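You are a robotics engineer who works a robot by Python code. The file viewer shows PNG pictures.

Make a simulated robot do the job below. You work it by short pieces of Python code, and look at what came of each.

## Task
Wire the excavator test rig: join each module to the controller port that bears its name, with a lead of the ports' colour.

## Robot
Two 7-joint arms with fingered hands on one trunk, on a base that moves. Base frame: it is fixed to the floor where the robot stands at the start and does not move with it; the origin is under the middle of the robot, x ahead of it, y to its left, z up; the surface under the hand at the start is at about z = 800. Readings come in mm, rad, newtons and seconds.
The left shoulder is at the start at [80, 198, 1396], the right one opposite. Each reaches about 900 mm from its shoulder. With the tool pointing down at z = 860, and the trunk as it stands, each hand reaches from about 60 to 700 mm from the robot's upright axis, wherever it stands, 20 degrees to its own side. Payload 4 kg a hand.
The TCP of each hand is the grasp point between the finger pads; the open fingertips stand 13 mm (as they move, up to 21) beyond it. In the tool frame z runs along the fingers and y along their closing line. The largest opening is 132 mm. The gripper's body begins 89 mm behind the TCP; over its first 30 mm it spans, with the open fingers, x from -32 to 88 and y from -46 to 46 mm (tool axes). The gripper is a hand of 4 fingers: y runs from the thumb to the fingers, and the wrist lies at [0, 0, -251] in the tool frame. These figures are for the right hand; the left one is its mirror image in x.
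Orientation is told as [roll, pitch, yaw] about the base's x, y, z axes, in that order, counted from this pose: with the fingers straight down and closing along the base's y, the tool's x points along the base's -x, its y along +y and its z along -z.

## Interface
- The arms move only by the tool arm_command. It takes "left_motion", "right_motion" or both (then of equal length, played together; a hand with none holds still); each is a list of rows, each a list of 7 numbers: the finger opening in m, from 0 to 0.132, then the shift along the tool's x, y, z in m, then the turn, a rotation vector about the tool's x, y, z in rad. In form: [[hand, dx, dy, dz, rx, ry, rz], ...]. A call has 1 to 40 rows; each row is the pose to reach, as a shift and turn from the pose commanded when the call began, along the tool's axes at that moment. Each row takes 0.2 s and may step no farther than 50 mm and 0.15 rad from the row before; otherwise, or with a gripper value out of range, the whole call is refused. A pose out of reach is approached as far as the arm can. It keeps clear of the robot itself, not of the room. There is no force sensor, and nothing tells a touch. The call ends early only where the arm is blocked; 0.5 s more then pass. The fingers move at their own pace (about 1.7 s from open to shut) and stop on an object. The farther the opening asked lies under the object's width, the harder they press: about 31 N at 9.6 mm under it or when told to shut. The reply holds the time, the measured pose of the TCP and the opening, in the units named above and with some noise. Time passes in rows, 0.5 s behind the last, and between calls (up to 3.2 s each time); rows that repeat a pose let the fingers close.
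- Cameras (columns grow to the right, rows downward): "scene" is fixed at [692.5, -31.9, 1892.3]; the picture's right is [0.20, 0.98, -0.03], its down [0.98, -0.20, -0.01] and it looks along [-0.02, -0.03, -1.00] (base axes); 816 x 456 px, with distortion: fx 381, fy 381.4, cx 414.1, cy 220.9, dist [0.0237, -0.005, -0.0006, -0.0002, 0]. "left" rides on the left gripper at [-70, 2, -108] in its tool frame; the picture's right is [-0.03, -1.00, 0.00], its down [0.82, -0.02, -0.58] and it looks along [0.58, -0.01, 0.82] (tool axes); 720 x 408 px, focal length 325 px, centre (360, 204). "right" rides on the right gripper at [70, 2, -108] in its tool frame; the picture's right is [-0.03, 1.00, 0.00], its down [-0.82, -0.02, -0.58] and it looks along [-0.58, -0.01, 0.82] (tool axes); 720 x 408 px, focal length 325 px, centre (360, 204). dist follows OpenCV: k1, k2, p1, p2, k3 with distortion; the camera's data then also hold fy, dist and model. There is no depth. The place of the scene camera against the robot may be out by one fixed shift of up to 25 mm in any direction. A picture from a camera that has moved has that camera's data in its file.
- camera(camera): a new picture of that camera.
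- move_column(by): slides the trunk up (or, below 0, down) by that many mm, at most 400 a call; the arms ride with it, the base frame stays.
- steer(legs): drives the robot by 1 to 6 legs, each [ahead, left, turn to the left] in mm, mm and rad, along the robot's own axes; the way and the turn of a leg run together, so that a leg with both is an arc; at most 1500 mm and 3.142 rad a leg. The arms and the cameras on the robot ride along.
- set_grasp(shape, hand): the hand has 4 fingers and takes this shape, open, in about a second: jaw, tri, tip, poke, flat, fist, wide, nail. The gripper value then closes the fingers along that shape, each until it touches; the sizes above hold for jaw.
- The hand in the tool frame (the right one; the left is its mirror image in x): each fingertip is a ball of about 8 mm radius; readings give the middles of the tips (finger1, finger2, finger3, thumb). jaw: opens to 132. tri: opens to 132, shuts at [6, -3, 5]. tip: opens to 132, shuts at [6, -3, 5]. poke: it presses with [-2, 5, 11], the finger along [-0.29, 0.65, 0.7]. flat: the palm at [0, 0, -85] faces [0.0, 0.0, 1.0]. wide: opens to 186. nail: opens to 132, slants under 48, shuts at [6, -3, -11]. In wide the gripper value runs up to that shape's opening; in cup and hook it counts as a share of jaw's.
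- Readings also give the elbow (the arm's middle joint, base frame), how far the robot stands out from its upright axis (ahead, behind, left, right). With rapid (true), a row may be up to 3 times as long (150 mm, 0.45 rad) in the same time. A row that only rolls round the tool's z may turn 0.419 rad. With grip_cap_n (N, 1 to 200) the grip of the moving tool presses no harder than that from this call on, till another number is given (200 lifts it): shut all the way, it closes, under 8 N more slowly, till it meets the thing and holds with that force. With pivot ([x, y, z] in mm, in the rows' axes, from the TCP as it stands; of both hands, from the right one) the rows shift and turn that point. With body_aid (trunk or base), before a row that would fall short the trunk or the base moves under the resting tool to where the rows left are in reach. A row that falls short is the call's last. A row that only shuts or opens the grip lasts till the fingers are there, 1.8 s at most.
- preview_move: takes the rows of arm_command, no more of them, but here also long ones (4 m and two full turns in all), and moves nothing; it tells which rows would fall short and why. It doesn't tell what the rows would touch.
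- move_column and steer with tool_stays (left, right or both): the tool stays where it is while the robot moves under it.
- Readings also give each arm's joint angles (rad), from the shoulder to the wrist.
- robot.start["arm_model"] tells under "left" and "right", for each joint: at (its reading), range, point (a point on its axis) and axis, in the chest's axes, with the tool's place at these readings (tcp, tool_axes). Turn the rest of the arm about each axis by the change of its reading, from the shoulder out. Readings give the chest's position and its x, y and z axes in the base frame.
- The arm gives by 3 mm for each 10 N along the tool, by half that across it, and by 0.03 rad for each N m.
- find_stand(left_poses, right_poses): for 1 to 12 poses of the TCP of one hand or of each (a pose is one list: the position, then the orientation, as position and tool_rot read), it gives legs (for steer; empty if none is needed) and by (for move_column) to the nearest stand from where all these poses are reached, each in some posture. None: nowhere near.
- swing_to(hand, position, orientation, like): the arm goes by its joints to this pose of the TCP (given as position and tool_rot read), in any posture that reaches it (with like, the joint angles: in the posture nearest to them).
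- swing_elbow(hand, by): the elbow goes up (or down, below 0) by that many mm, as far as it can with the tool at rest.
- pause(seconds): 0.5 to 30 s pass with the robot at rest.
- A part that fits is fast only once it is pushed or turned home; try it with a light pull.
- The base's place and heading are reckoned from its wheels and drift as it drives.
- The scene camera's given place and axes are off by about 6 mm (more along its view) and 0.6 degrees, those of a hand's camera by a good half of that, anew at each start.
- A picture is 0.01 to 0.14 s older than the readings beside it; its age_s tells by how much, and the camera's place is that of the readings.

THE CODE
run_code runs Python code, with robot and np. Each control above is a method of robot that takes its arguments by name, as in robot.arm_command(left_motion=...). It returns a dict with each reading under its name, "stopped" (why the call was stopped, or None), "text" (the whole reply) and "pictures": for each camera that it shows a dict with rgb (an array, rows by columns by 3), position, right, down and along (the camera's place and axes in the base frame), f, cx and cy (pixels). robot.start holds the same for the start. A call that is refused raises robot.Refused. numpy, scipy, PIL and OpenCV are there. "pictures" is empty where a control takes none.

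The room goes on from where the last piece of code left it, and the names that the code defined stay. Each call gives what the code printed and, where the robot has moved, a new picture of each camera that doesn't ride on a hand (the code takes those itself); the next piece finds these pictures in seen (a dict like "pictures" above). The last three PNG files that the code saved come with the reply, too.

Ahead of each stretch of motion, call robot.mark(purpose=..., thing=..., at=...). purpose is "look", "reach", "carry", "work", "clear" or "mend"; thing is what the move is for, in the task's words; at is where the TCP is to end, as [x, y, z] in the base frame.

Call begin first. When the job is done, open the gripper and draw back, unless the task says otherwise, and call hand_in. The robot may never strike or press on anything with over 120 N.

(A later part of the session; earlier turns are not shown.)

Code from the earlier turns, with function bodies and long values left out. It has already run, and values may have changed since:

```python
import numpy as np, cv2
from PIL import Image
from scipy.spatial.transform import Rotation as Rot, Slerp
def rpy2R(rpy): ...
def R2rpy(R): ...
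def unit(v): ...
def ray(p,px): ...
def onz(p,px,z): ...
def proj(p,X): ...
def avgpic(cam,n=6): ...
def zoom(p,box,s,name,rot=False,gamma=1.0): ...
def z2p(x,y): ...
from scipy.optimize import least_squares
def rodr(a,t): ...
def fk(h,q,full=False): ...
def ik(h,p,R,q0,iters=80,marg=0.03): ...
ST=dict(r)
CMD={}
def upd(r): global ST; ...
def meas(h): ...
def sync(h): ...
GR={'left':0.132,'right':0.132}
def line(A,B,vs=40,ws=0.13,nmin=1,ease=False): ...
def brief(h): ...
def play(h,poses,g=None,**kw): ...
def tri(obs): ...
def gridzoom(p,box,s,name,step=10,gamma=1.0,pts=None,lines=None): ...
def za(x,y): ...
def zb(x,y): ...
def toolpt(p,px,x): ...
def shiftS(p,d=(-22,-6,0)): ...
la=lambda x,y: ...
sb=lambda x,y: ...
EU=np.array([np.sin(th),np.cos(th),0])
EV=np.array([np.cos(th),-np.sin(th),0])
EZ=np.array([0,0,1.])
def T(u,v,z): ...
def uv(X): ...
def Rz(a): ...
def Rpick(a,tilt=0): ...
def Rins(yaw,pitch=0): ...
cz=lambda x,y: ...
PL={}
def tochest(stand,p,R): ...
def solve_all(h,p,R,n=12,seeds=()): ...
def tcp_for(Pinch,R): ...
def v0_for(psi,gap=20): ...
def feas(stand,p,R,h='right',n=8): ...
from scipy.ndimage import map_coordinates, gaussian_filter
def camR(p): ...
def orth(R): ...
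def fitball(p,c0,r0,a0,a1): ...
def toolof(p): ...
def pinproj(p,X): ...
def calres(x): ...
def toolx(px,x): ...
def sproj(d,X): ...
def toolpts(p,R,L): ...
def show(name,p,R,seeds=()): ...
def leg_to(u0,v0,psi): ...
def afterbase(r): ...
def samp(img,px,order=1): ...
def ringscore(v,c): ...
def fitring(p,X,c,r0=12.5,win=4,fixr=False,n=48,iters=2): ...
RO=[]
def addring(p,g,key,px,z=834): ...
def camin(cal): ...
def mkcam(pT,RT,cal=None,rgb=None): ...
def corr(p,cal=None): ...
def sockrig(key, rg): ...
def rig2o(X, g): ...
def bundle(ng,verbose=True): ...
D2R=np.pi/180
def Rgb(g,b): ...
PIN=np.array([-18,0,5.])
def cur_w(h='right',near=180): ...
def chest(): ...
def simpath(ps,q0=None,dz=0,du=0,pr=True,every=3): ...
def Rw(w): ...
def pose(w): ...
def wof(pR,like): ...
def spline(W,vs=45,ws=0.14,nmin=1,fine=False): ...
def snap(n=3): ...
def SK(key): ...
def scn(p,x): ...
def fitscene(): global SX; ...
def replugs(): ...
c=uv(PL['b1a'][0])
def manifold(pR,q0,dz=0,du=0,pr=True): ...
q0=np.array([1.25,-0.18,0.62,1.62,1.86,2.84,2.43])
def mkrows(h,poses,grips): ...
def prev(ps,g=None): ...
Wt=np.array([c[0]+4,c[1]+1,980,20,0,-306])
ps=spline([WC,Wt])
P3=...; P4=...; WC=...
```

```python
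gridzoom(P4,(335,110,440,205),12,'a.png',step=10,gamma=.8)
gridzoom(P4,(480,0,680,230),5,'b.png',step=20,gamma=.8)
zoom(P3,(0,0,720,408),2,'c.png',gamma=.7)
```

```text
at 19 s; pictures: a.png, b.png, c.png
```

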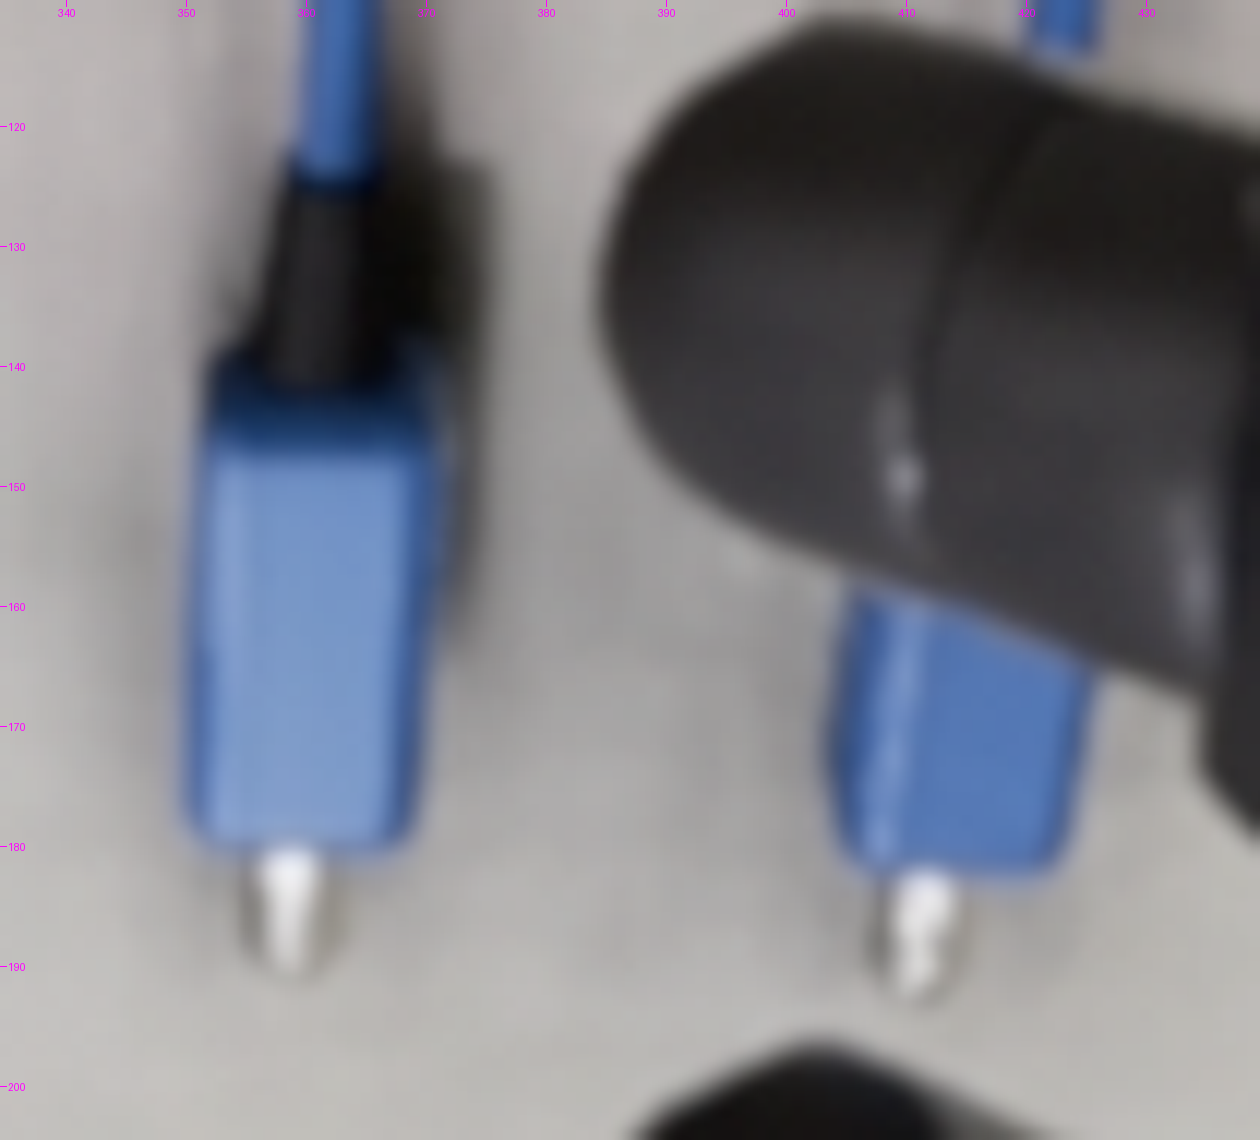

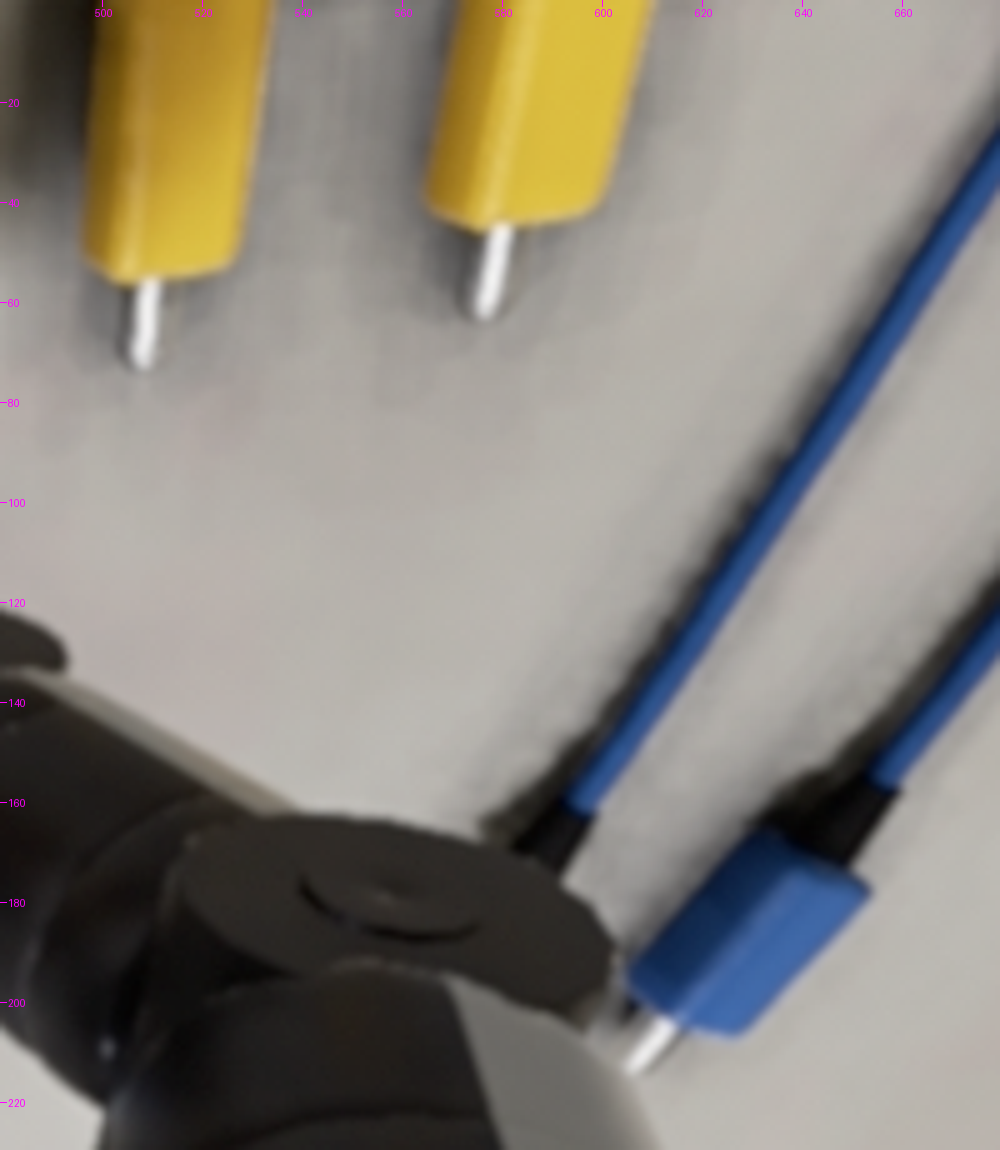

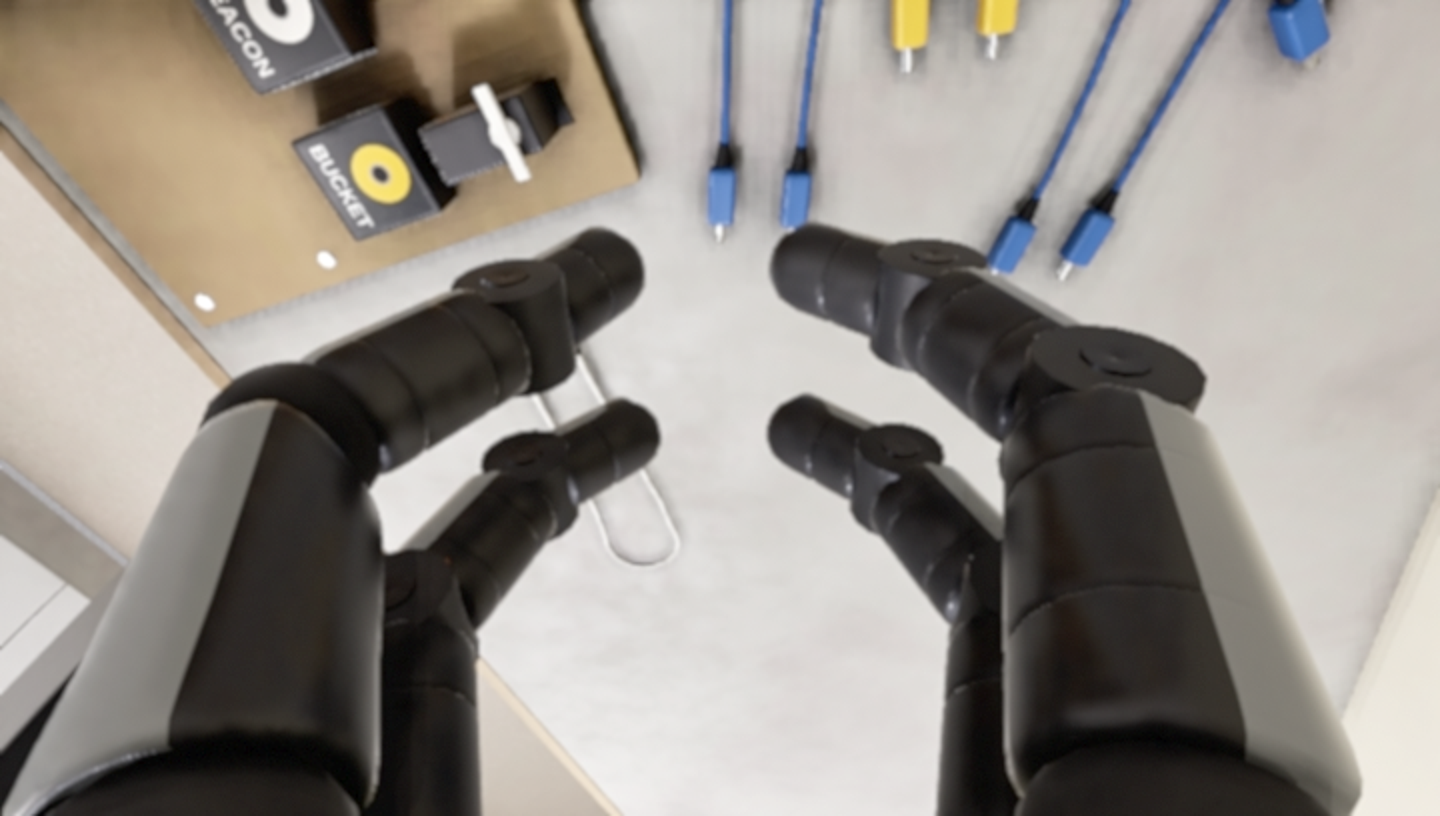

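```python
from scipy.spatial import ConvexHull
DIM=np.array([23.,11.,11.]); RR_=2.0
def bodypts(dim=None):
    L,W,H=DIM if dim is None else dim; P=[]
    for sy,sz in ((1,1),(-1,1),(-1,-1),(1,-1)):
        for a in np.radians([0,22.5,45,67.5,90]):
            for x in (-L/2,L/2): P.append([x,sy*(W/2-RR_+RR_*np.cos(a)),sz*(H/2-RR_+RR_*np.sin(a))])
    return np.array(P)
def hull(p,C,Rp,dim=None):
    q=pinproj(p,C+bodypts(dim)@Rp.T); return q[ConvexHull(q).vertices]
def cscore(v,c):
    if c=='y': return (v[:,0]+v[:,1])/2-v[:,2]
    if c=='b': return v[:,2]-v[:,0]
    if c=='r': return v[:,0]-(v[:,1]+v[:,2])/2
    return v.mean(1)
def edgepts(p,hl,c,win=3.0,sp=1.5,excl=None):
    img=p['rgb'].astype(float); out=[]; cen=hl.mean(0)
    cl=np.vstack([hl,hl[:1]]); seg=np.diff(cl,axis=0); ln=np.linalg.norm(seg,axis=1); S=np.r_[0,np.cumsum(ln)]
    ts=np.arange(-win-2.5,win+2.5,0.1)
    for s in np.arange(0,S[-1],sp):
        i=np.searchsorted(S,s,side='right')-1; q=cl[i]+seg[i]*(s-S[i])/ln[i]; n=np.array([seg[i][1],-seg[i][0]])/ln[i]
        if n@(q-cen)<0: n=-n
        px=q+np.outer(ts,n)
        if px.min()<1 or px[:,0].max()>718 or px[:,1].max()>406: continue
        if excl is not None and excl(q): continue
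        v=samp(img,px); sc=cscore(v,c); d=-np.gradient(gaussian_filter(sc,6)); d[:25]=-9; d[-25:]=-9; k=np.argmax(d)
        hi,lo=sc[k-22],sc[k+22]
        if hi-lo<(12 if c=='w' else 15): continue
        if c!='w' and lo>0.35*hi+5: continue
        out.append(np.r_[px[k],hi-lo,v[k+22].mean()])
    return np.array(out).reshape(-1,4)
def sdist(hl,q):
    seg=np.roll(hl,-1,0)-hl; n=np.stack([seg[:,1],-seg[:,0]],1); n/=np.linalg.norm(n,axis=1)[:,None]+1e-9
    n*=np.sign(((hl-hl.mean(0))*n).sum(1))[:,None]
    return ((q[:,None,:]-hl[None])*n[None]).sum(2).max(1)
def Rflat(al):
    a=EU*np.sin(al*D2R)+EV*np.cos(al*D2R); return np.stack([a,np.cross(EZ,a),EZ],1)
def drawplug(p,C,Rp,name,s=8,m=22,gamma=.8,extra=None,dim=None):
    hl=hull(p,C,Rp,dim); L=(DIM if dim is None else dim)[0]
    tip=pinproj(p,C+Rp[:,0]*(L/2+PINL))[0]; allp=np.vstack([hl,tip]+([] if extra is None else [extra]))
    x0,y0=np.maximum(allp.min(0)-m,0).astype(int); x1,y1=np.minimum(allp.max(0)+m,[720,408]).astype(int)
    return gridzoom(p,(x0,y0,x1,y1),s,name,step=10,gamma=gamma,pts=[tip]+([] if extra is None else list(extra)),lines=list(zip(hl,np.roll(hl,-1,0))))
def tile(Is,name):
    I=Image.new('RGB',(sum(i.width for i in Is),max(i.height for i in Is))); x=0
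    for i in Is: I.paste(i,(x,0)); x+=i.width
    I.save(name)
PINL=10.
items=[('b1a','b',[P3,P4]),('b1b','b',[P3]),('b2b','b',[P3,P4]),('y1a','y',[P3,P4]),('y1b','y',[P3,P4])]
x=np.r_[DIM,799.]
for n,c_,ps_ in items:
    C,a=PL[n]; x=np.r_[x,uv(C)[:2],np.degrees(np.arctan2(a@EU,a@EV))]
def pz(x,i): return T(x[4+3*i],x[5+3*i],x[3]+x[2]/2),Rflat(x[6+3*i])
for win in (7,5,3,2,2):
    E=[[edgepts(p,hull(p,*pz(x,i),x[:3]),c_,win) for p in ps_] for i,(n,c_,ps_) in enumerate(items)]
    def res(y):
        r=[sdist(hull(p,*pz(y,i),y[:3]),E[i][j][:,:2]) for i,(n,c_,ps_) in enumerate(items) for j,p in enumerate(ps_)]
        if win>4: r.append((y[:4]-x[:4])*10)
        return np.concatenate(r)
    s=least_squares(res,x,loss='cauchy',f_scale=0.5 if win<4 else 1.5,diff_step=None); x=s.x
print(x[:4]); print(x[4:].reshape(-1,3)); print(np.median(abs(s.fun)))
tile([drawplug(p,*pz(x,i),None,s=6,dim=x[:3],m=14) for i,p in [(0,P4),(0,P3),(2,P4),(3,P4)]],'a.png')
```

```text
[ 19.998  11.405  10.753 802.218]
[[-221.124  679.07  -110.529]
 [-231.904  708.454 -108.5  ]
 [-286.641  827.774 -123.147]
 [-177.704  765.416  -98.767]
 [-182.708  796.71   -99.077]]
0.3056419759850788
at 19 s; pictures: a.png
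```

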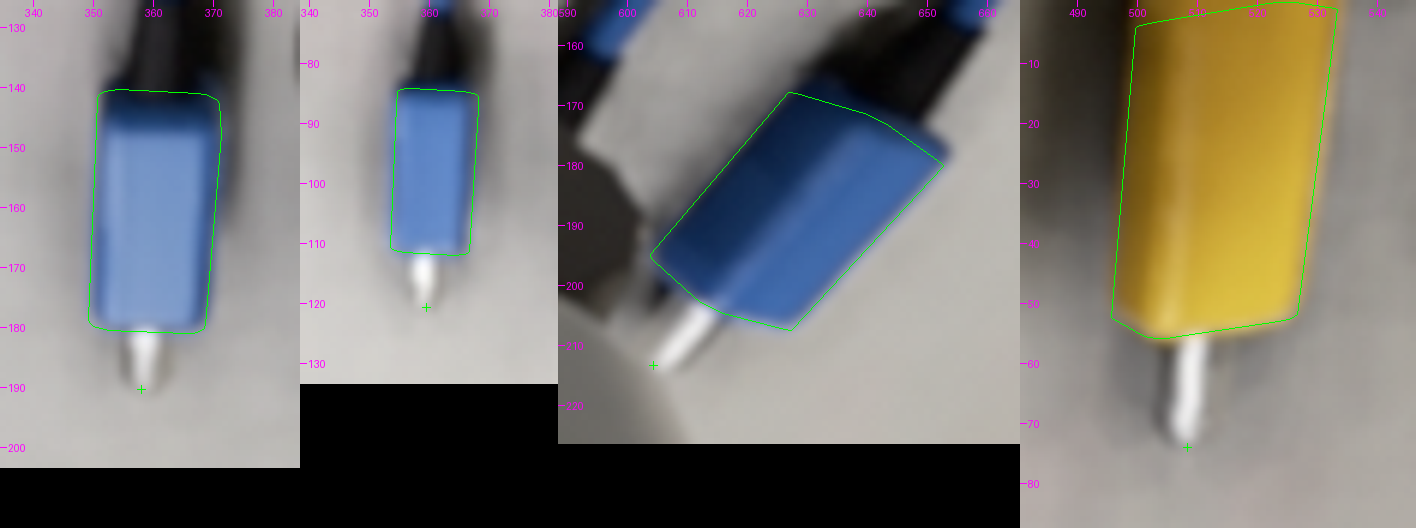

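```python
def edgepts(p,hl,c,win=3.0,sp=1.2,excl=None):
    img=p['rgb'].astype(float); out=[]; cen=hl.mean(0)
    cl=np.vstack([hl,hl[:1]]); seg=np.diff(cl,axis=0); ln=np.linalg.norm(seg,axis=1); S=np.r_[0,np.cumsum(ln)]
    ts=np.arange(-win-3.5,win+3.5,0.1)
    for s in np.arange(0,S[-1],sp):
        i=np.searchsorted(S,s,side='right')-1; q=cl[i]+seg[i]*(s-S[i])/ln[i]; n=np.array([seg[i][1],-seg[i][0]])/ln[i]
        if n@(q-cen)<0: n=-n
        px=q+np.outer(ts,n)
        if px.min()<1 or px[:,0].max()>718 or px[:,1].max()>406: continue
        if excl is not None and excl(q,n): continue
        v=samp(img,px); sc=cscore(v,c); d=-np.gradient(gaussian_filter(sc,6)); d[:35]=-9; d[-35:]=-9; k=np.argmax(d)
        hi,lo=sc[k-22],sc[k+22]
        if hi-lo<(10 if c=='w' else 22): continue
        if c!='w' and lo>0.35*hi+5: continue
        if c!='w':
            s2=v@unit(v[k-18]-v[k+22]); d2=-np.gradient(gaussian_filter(s2,4)); k=k-12+np.argmax(d2[k-12:k+13])
        out.append(np.r_[px[k],hi-lo,v[min(k+22,len(v)-1)].mean()])
    return np.array(out).reshape(-1,4)
def norear(p,C,Rp):
    ax=unit(np.diff(pinproj(p,np.array([C,C+Rp[:,0]])),axis=0)[0])
    return lambda q,n: n@ax<-0.45
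x[0]=22.
for win in (3,2,2):
    E=[[edgepts(p,hull(p,*pz(x,i),x[:3]),c_,win,excl=norear(p,*pz(x,i))) for p in ps_] for i,(n,c_,ps_) in enumerate(items)]
    def res(y):
        r=[sdist(hull(p,*pz(y,i),y[:3]),E[i][j][:,:2]) for i,(n,c_,ps_) in enumerate(items) for j,p in enumerate(ps_)]
        return np.concatenate(r+[[(y[0]-22)*50]])
    s=least_squares(res,x,loss='cauchy',f_scale=0.5); x=s.x
print(x[:4]); print(x[4:].reshape(-1,3)); print(np.median(abs(s.fun)))
tile([drawplug(p,*pz(x,i),None,s=6,dim=x[:3],m=14) for i,p in [(0,P4),(0,P3),(2,P4),(3,P4)]],'a.png')
RO.append(None);RO.pop(); addring(P3,1,('m','BUCKET'),np.array([380,173])/2-.5); print(uv(SK(('m','BUCKET'))))
```

```text
[ 22.     11.544  10.957 801.496]
[[-220.325  679.395 -109.769]
 [-231.134  708.922 -109.37 ]
 [-286.244  828.696 -123.081]
 [-176.995  765.769  -98.379]
 [-182.015  797.231  -99.415]]
0.29893623651502255
1 ('m', 'BUCKET') [-166.   559.6  834. ] 11.06 48
[-165.177  557.851  832.81 ]
at 19 s; pictures: a.png
```

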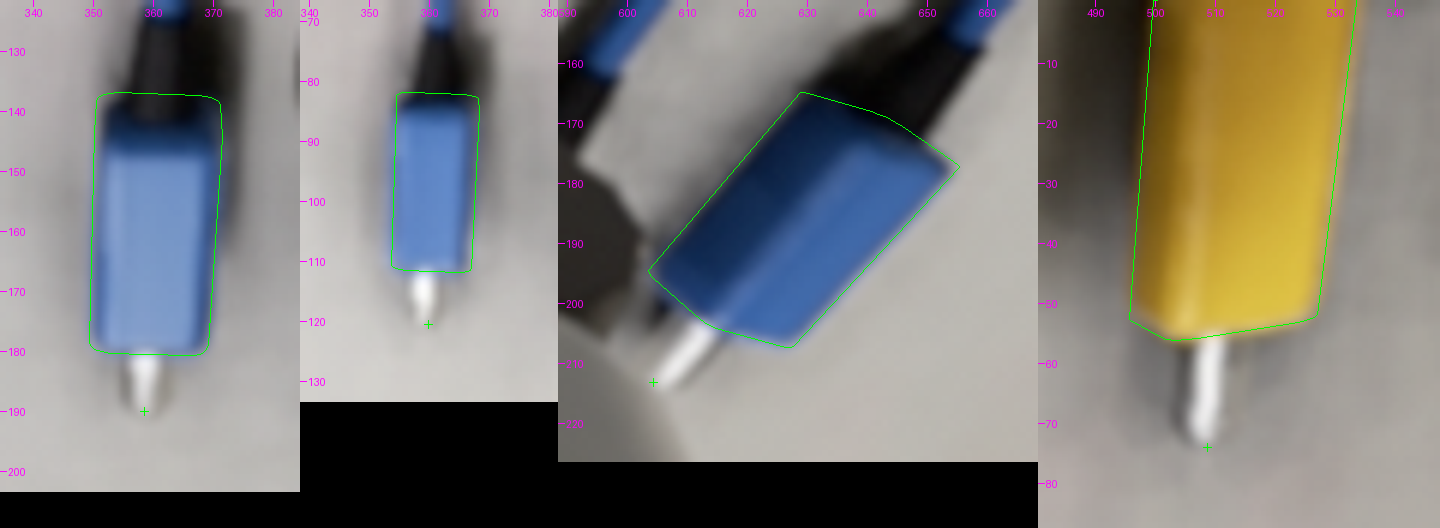

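```python
DIM=np.array([22.,11.3,11.]); ZT=801.0
A_=onz(P4,(358.4,190),806.5); B_=onz(P4,(362.6,123.5),806.5); d=uv(A_-B_); print(np.degrees(np.arctan2(d[0],d[1])),np.linalg.norm(d),uv((A_+B_)/2))
al=-108.8; C=T(-220.2,679.0,806.5); a=Rflat(al)[:,0]; side=Rflat(al)[:,1]
pin=uv(C-7*a); away=uv(side*np.sign(side@(C-T(-231,709,806))))
rho=al+180-360-20
sync('right'); WC=wof(CMD['right'],Wt); print(WC,rho,away)
W1=np.r_[pin[:2],835,20,0,rho]; W2=np.r_[pin[:2]+away[:2]*.5,ZT+13,20,0,rho]; W3=np.r_[pin[:2]+away[:2]*2,ZT+7.5,20,0,rho]
ps=spline([WC,W1],vs=16)+spline([W1,W2],vs=12)+[pose(W3)]
if prev(ps):
    robot.mark(purpose='reach',thing='blue lead',at=list(map(float,ps[-1][0])))
    play('right',ps,0.016); WC=W3
    P5=snap(); zoom(P5,(200,60,520,300),4,'a.png',gamma=0.7)
```

```text
-110.54324141099622 42.34598607203409 [-220.494  679.516  806.5  ]
[-216.754  678.958  864.918   20.       0.106 -305.89 ] -308.8 [ 0.322 -0.947 -0.   ]
err [-1.674  0.087  0.7  ] [0.002 0.002 0.001]
right t 20.2 pos [630.3, -329.2, 814.2] rot [-0.003, 0.001, -2.1] w 14.9 stopped None
  q [1.243, -0.19, 0.595, 1.559, 2.101, 2.578, 2.716] chest [57.9, -392.9, 1289.0] tips [[17.5, 15.0, 5.6], [-18.0, 15.4, 4.8], [-17.9, -16.2, 4.5], [18.4, -15.8, 6.1]]
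at 20 s; pictures: scene, a.png
```

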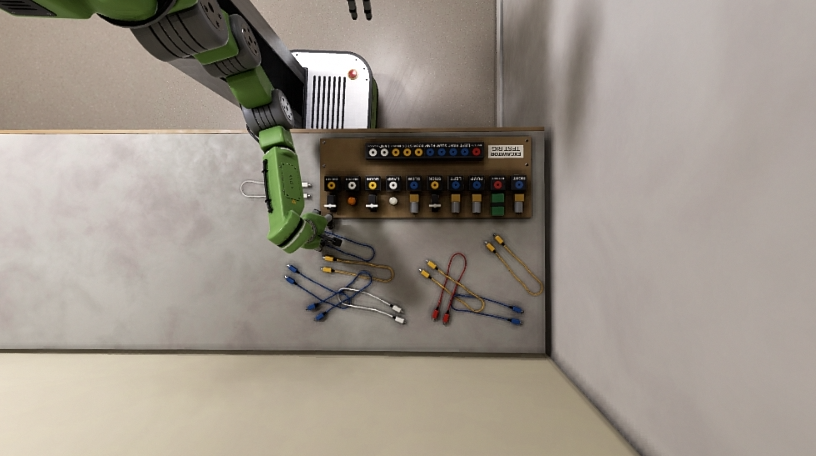

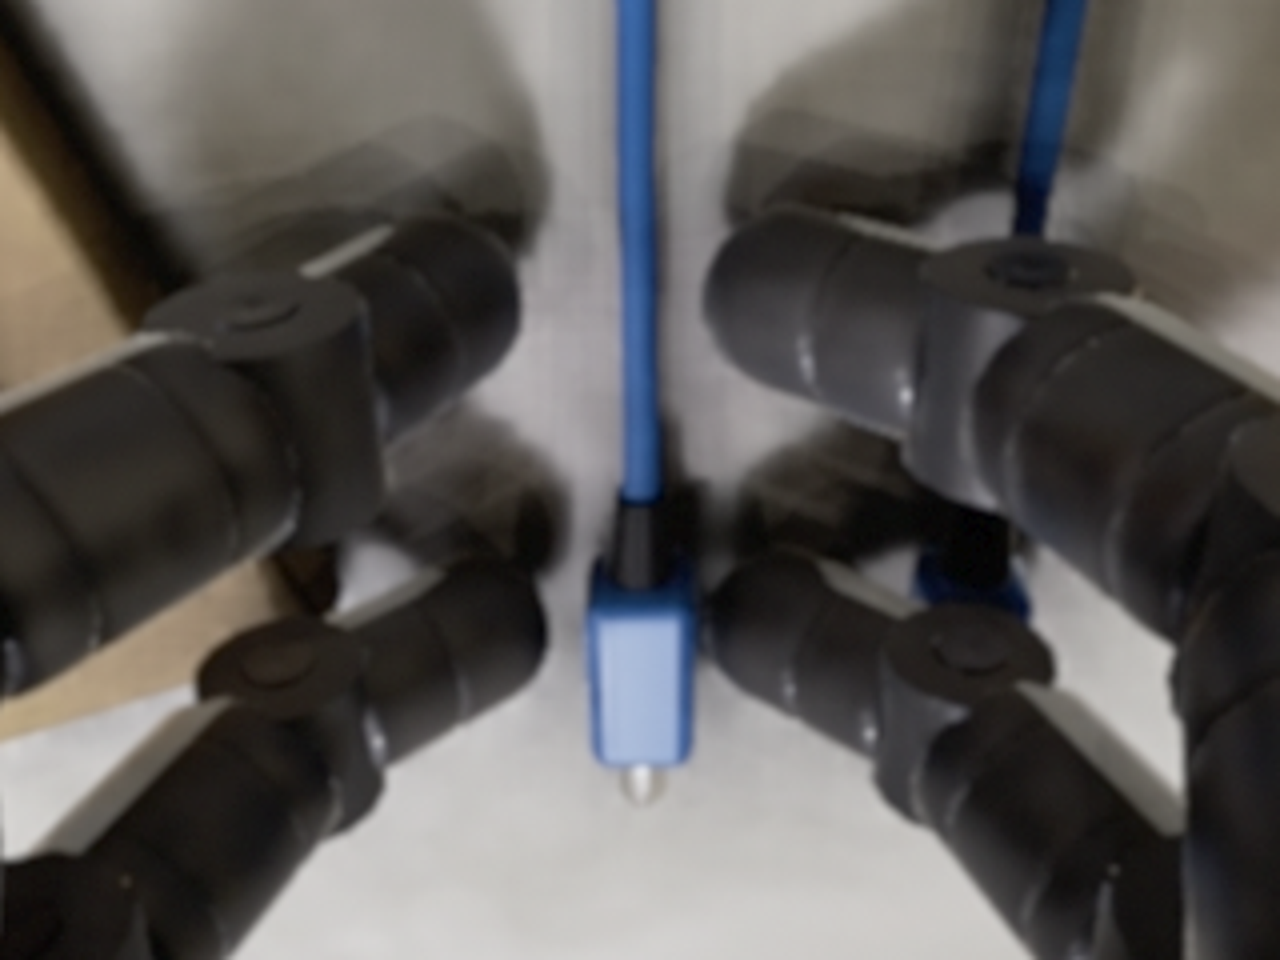

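```python
def fitflat(ps_,c_,x0,freez=False,wins=(6,4,2.5,2),zt=None):
    x=np.r_[x0[:3],(ZT if zt is None else zt)+DIM[2]/2].astype(float)
    f=lambda y:(T(y[0],y[1],y[3]),Rflat(y[2]))
    for win in wins:
        E=[edgepts(p,hull(p,*f(x)),c_,win,excl=norear(p,*f(x))) for p in ps_]
        z0=x[3]
        s=least_squares(lambda y:np.concatenate([sdist(hull(p,*f(y)),e[:,:2]) for p,e in zip(ps_,E)]+[[(y[3]-z0)*(0.01 if freez else 100)]]),x,loss='cauchy',f_scale=0.5 if win<4 else 1.5); x=s.x
    return x,f(x),np.median(abs(s.fun)),len(s.fun)
for ps_,fz in (([P4,P5],True),([P3,P4,P5],True),([P5],False),([P4],False)):
    y,(C,Rp),e,n=fitflat(ps_,'b',[-220.3,679.4,-109.8],fz); pT,RT=P5['tool']
    print(y,e,n,'in tool',RT.T@(C-pT),RT.T@Rp[:,0])
y,(C,Rp),e,n=fitflat([P5],'b',[-220.3,679.4,-109.8])
drawplug(P5,C,Rp,'a.png',s=10,m=30,gamma=.6,extra=pinproj(P5,np.array([pT+RT@np.array([-18,sg*15.7,5]) for sg in (1,-1)])))
```

```text
[-219.456  679.798 -110.112  807.943] 0.31005411315058184 99 in tool [-23.277   4.004   6.222] [-1.    -0.024 -0.001]
[-220.654  679.17  -109.37   806.257] 0.49735541491226964 159 in tool [-24.615   3.801   7.908] [-1.    -0.011 -0.001]
[-219.692  676.752 -108.983  806.5  ] 0.3022463577063713 92 in tool [-24.481   1.201   7.672] [-1.    -0.004 -0.001]
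[-220.454  679.466 -110.047  806.5  ] 0.3766320853358085 83 in tool [-24.33    4.016   7.663] [-1.    -0.023 -0.001]
at 20 s; pictures: a.png
```

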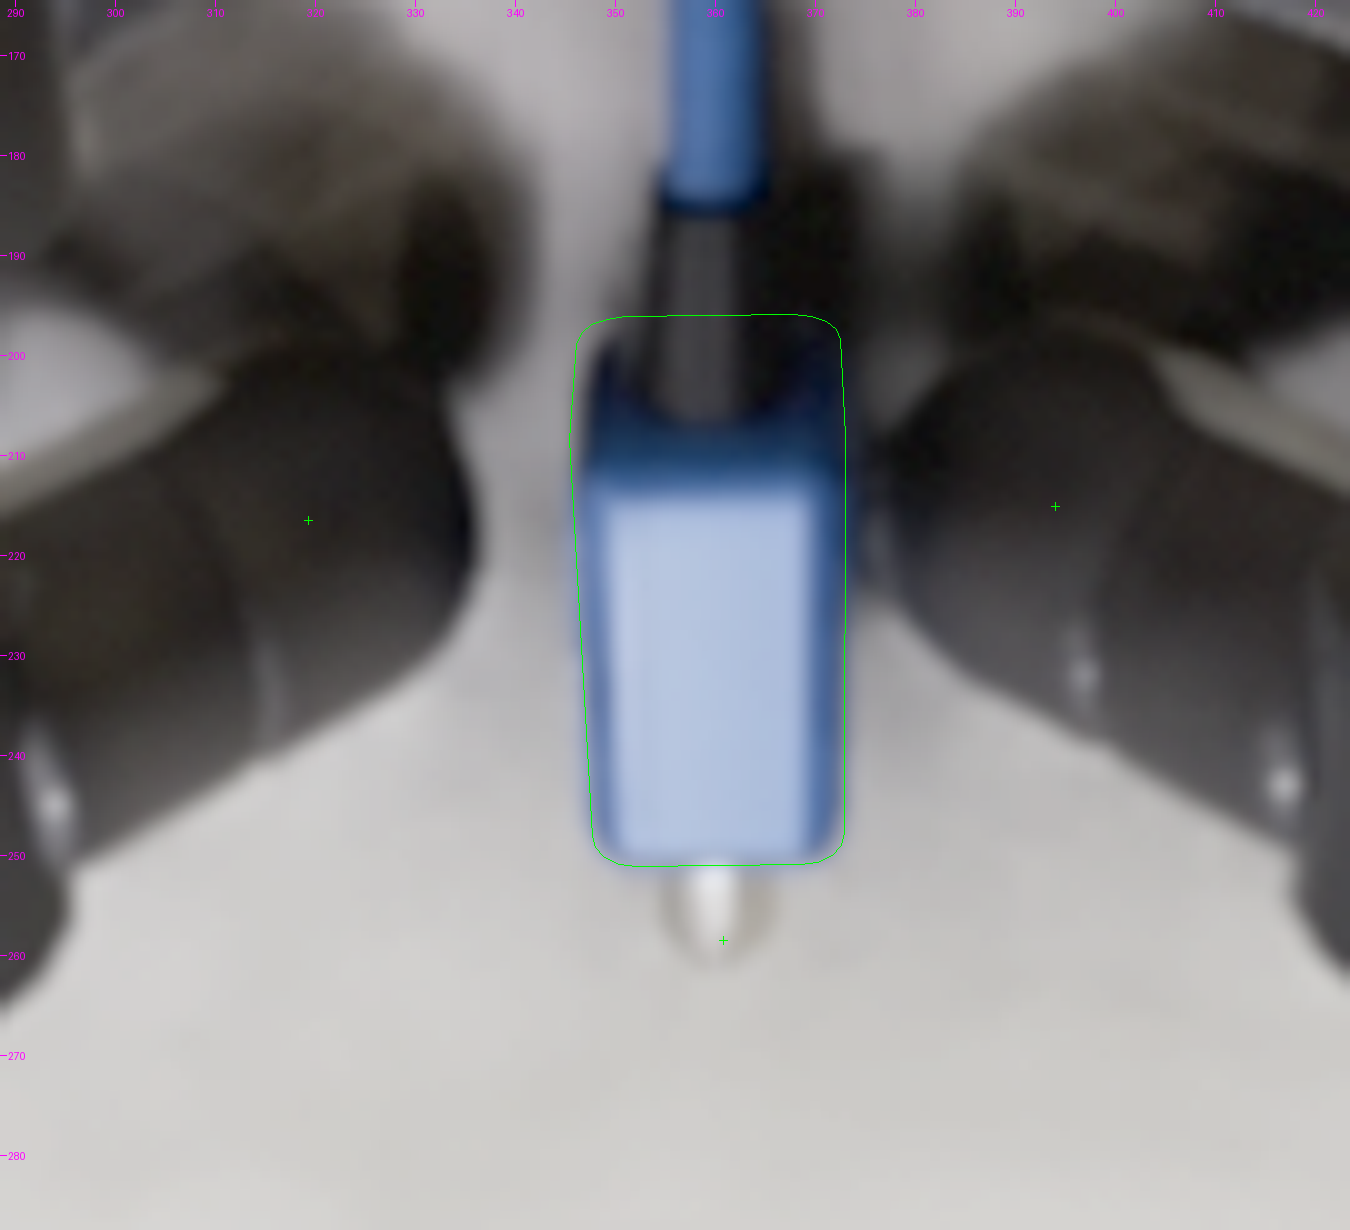

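```python
play('right',[CMD['right']],0.002)
P6=snap()
robot.mark(purpose='carry',thing='blue lead, to the SLEW module',at=list(map(float,SK(('m','SLEW'))+[0,0,36])))
W4=WC.copy(); W4[2]=865
play('right',spline([WC,W4],vs=20)); WC=W4
P7=snap(); tile([gridzoom(p,(280,90,440,290),5,None,step=0,gamma=.7) for p in (P6,P7)],'a.png')
```

```text
err [-1.974  0.287  1.   ] [0.002 0.001 0.001]
right t 20.9 pos [630.0, -329.0, 814.5] rot [-0.002, 0.001, -2.1] w 0.9 stopped None
  q [1.241, -0.192, 0.595, 1.56, 2.1, 2.578, 2.716] chest [57.7, -393.0, 1289.0] tips [[17.2, 8.9, 5.8], [-18.4, 13.3, 6.4], [-17.9, -13.2, 5.9], [17.9, -7.5, 6.9]]
err [-1.974 -1.013 -1.1  ] [0.004 0.001 0.001]
right t 22.0 pos [630.0, -330.3, 868.9] rot [-0.003, 0.003, -2.1] w 0.0 stopped None
  q [1.243, -0.309, 0.916, 1.436, 1.906, 2.803, 2.52] chest [59.2, -392.7, 1292.1] tips [[18.5, 6.4, 5.4], [-17.8, 9.9, 3.5], [-18.4, -11.4, 4.1], [17.8, 0.2, 4.5]]
at 22 s; pictures: scene, a.png
```

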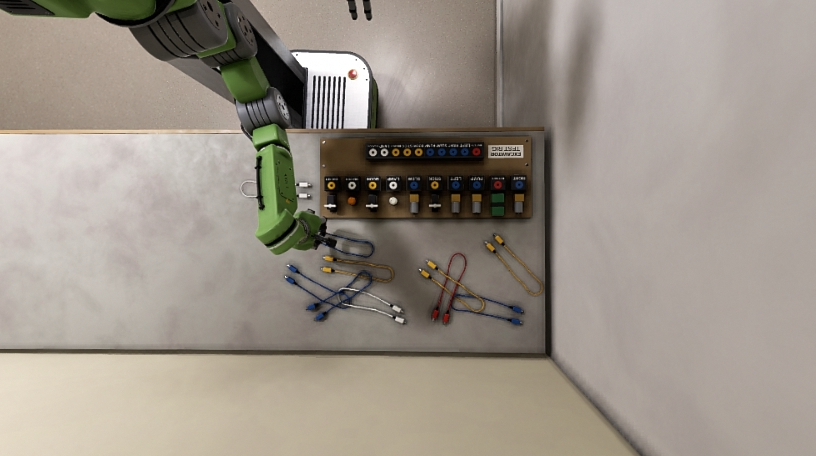

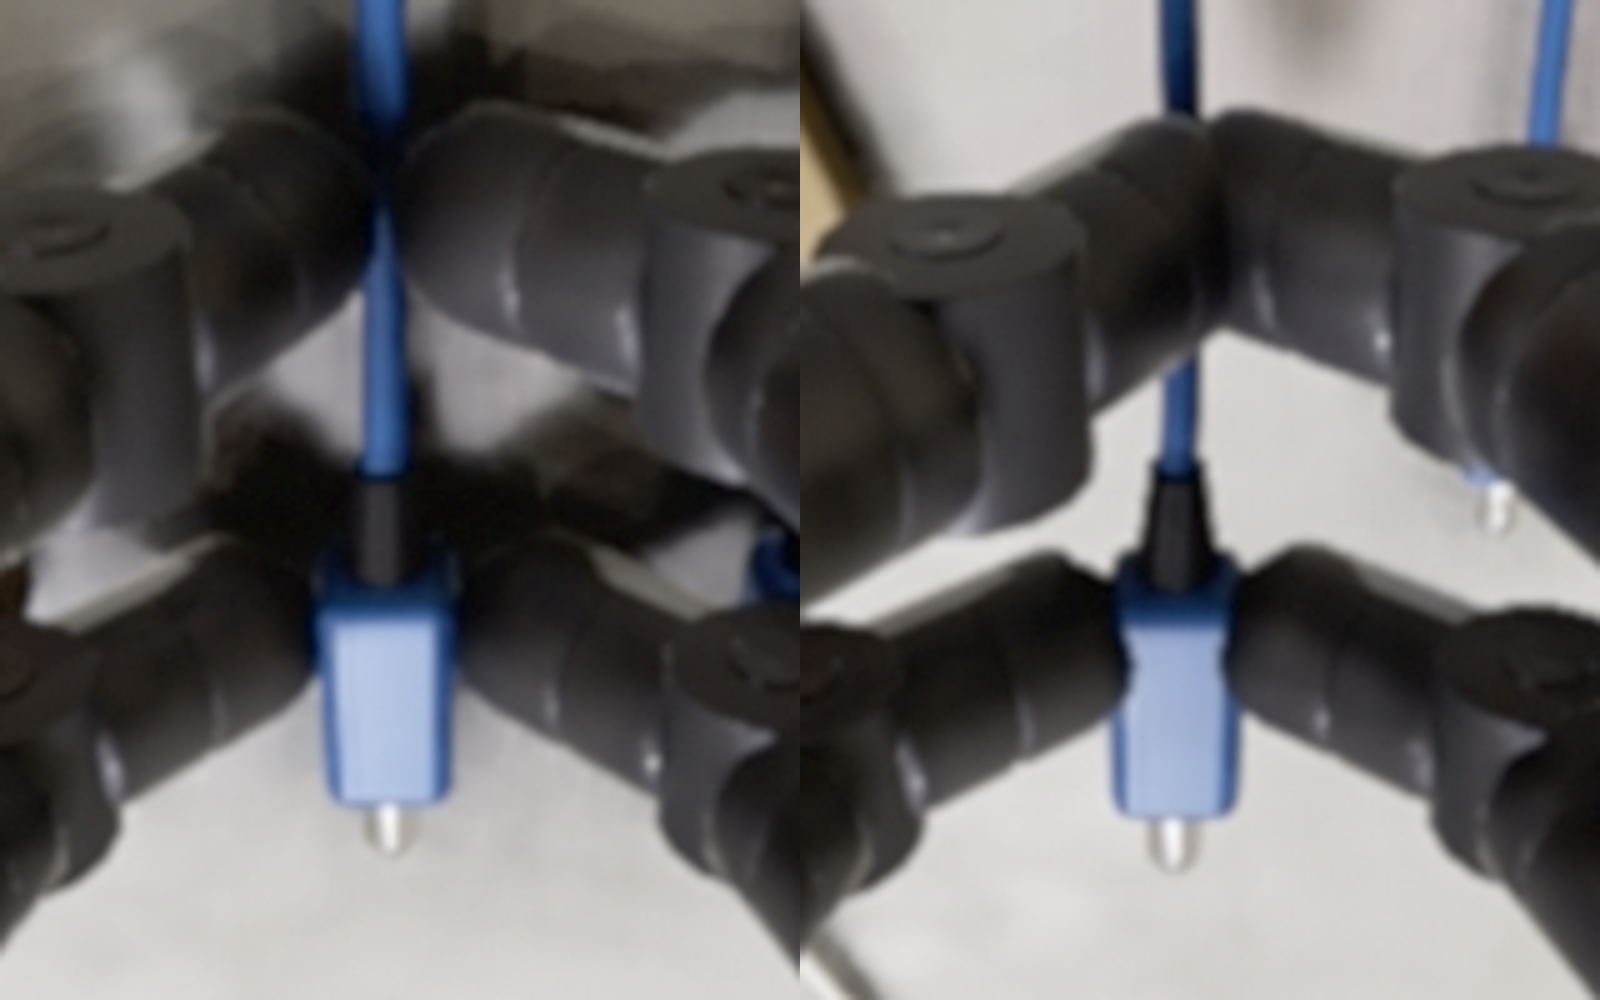

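```python
Wp=[WC,[-140,705,945,25,22,-215],[20,720,1040,25,52,-95],[140,725,1085,10,80,0]]
ps=spline(Wp); print(len(ps)); q,bad=simpath(ps,every=4); print(prev(ps))
ps2=spline([Wp[-1],[75,600,940,0,88,0],[68,556,885,0,88,0]]); simpath(ps2,q,every=3); print(prev(ps+ps2))
rows=np.array(mkrows('right',ps,[0]*len(ps))); print(np.linalg.norm(np.diff(rows[:,4:],axis=0),axis=1).round(2))
```

```text
41
0 [ 1.23 -0.31  0.92  1.45  1.92  2.78  2.48] dq 0.04 elb [-280.  407. 1015.] wr [-195.  681. 1125.] 
4 [ 1.19 -0.41  1.    1.53  2.05  2.64  2.1 ] dq 0.09 elb [-282.  391. 1019.] wr [-188.  653. 1148.] 
8 [ 1.14 -0.49  1.05  1.61  2.18  2.49  1.72] dq 0.09 elb [-286.  375. 1021.] wr [-183.  626. 1165.] 
12 [ 1.09 -0.56  1.08  1.69  2.29  2.32  1.34] dq 0.09 elb [-290.  361. 1023.] wr [-177.  602. 1177.] 
16 [ 1.02 -0.59  1.1   1.73  2.36  2.15  0.97] dq 0.09 elb [-292.  354. 1024.] wr [-164.  581. 1185.] 
20 [ 0.92 -0.6   1.13  1.73  2.38  1.98  0.59] dq 0.09 elb [-289.  355. 1027.] wr [-141.  566. 1192.] 
24 [ 0.81 -0.57  1.15  1.68  2.37  1.82  0.21] dq 0.09 elb [-281.  360. 1030.] wr [-111.  554. 1197.] 
28 [ 0.7  -0.54  1.17  1.61  2.33  1.64 -0.16] dq 0.09 elb [-270.  366. 1033.] wr [ -78.  542. 1196.] 
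32 [ 0.57 -0.48  1.18  1.5   2.18  1.48 -0.47] dq 0.07 elb [-253.  370. 1038.] wr [ -33.  523. 1188.] 
36 [ 0.41 -0.35  1.17  1.29  1.88  1.39 -0.73] dq 0.09 elb [-221.  376. 1046.] wr [  32.  498. 1171.] 
40 [ 0.31 -0.17  1.12  1.04  1.57  1.4  -0.94] dq 0.04 elb [-180.  380. 1058.] wr [  97.  480. 1147.] 
True
0 [ 0.27 -0.21  1.1   1.06  1.48  1.44 -0.88] dq 0.08 elb [-189.  373. 1050.] wr [  94.  464. 1127.] 
3 [ 0.09 -0.3   0.95  1.04  1.12  1.72 -0.65] dq 0.10 elb [-222.  347. 1020.] wr [  83.  386. 1020.] 
6 [-0.11 -0.26  0.8   0.89  0.95  2.   -0.52] dq 0.09 elb [-228.  332. 1004.] wr [ 69. 311. 926.] 
7 [-0.14 -0.23  0.77  0.86  0.94  2.04 -0.5 ] dq 0.04 elb [-224.  329. 1002.] wr [ 68. 301. 912.] 
True
[0.14 0.14 0.14 0.14 0.14 0.14 0.14 0.14 0.14 0.14 0.14 0.14 0.14 0.14 0.14 0.14 0.14 0.14 0.15 0.15 0.15 0.15 0.16 0.16 0.17 0.17 0.18 0.19 0.21 0.23 0.25
 0.27 0.3  0.32 0.34 0.36 0.38 0.4  0.41 0.19]
at 26 s; pictures: scene
```

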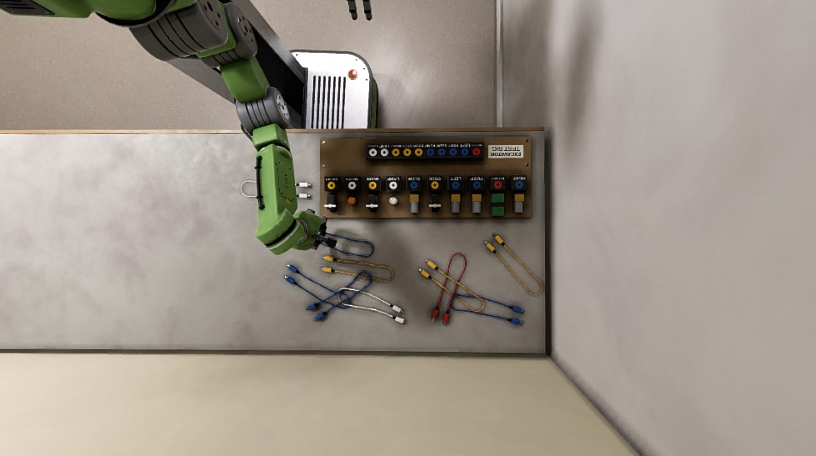

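```python
P8=snap()
def play(h,poses,g=None,quiet=False,**kw):
    if g is None: g=GR[h]
    grips=[g]*len(poses) if np.isscalar(g) else list(g)
    nch=int(np.ceil(len(poses)/40)); sz=int(np.ceil(len(poses)/nch)); todo=[(poses[i:i+sz],grips[i:i+sz]) for i in range(0,len(poses),sz)]
    while todo:
        ps,gs=todo.pop(0)
        try: r=upd(robot.arm_command(**{h+'_motion':mkrows(h,ps,gs)},**kw))
        except robot.Refused as e:
            print('refused',str(e)[:200])
            if len(ps)<8: raise
            k=len(ps)//2; todo=[(ps[:k],gs[:k]),(ps[k:],gs[k:])]+todo; continue
        CMD[h]=(np.array(ps[-1][0],float),ps[-1][1]); GR[h]=gs[-1]
        if r['stopped']:
            print('STOPPED',r['stopped']); sync(h); break
    p,R=meas(h); f=np.array(ST[h+'_fingertips'])
    if not quiet: print('t',ST['time_s'],'pinch',uv(p+R@PIN).round(1),'err',uv(p-CMD[h][0]).round(1),(R.T@Rot.from_matrix(R@CMD[h][1].T).as_rotvec()).round(3),'q',ST[h+'_joint angles'],'zc',ST['chest position'][2],'p1',f[1:3,1:].ravel(),'p2',f[[0,3],1])
    return r
tile([gridzoom(p,(300,150,420,280),6,None,step=0,gamma=.7) for p in (P7,P8)],'b.png')
ps=spline(Wp,ws=0.146); print(len(ps))
play('right',ps); WC=np.array(Wp[-1],float)
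P9=snap(); zoom(P9,(0,0,720,408),2,'a.png',gamma=.7); gridzoom(P9,(300,150,420,280),6,'c.png',step=0,gamma=.7)
```

```text
40
t 38.3 pinch [ 139.5  722.3 1083.8] err [-0.4 -2.6 -1.2] [ 0.002 -0.004 -0.005] q [0.304, -0.143, 1.047, 1.115, 1.574, 1.422, -0.984] zc 1290.7 p1 [  9.9   3.5 -11.4   4.1] p2 [6.4 0.2]
at 39 s; pictures: scene, b.png, a.png, c.png
```

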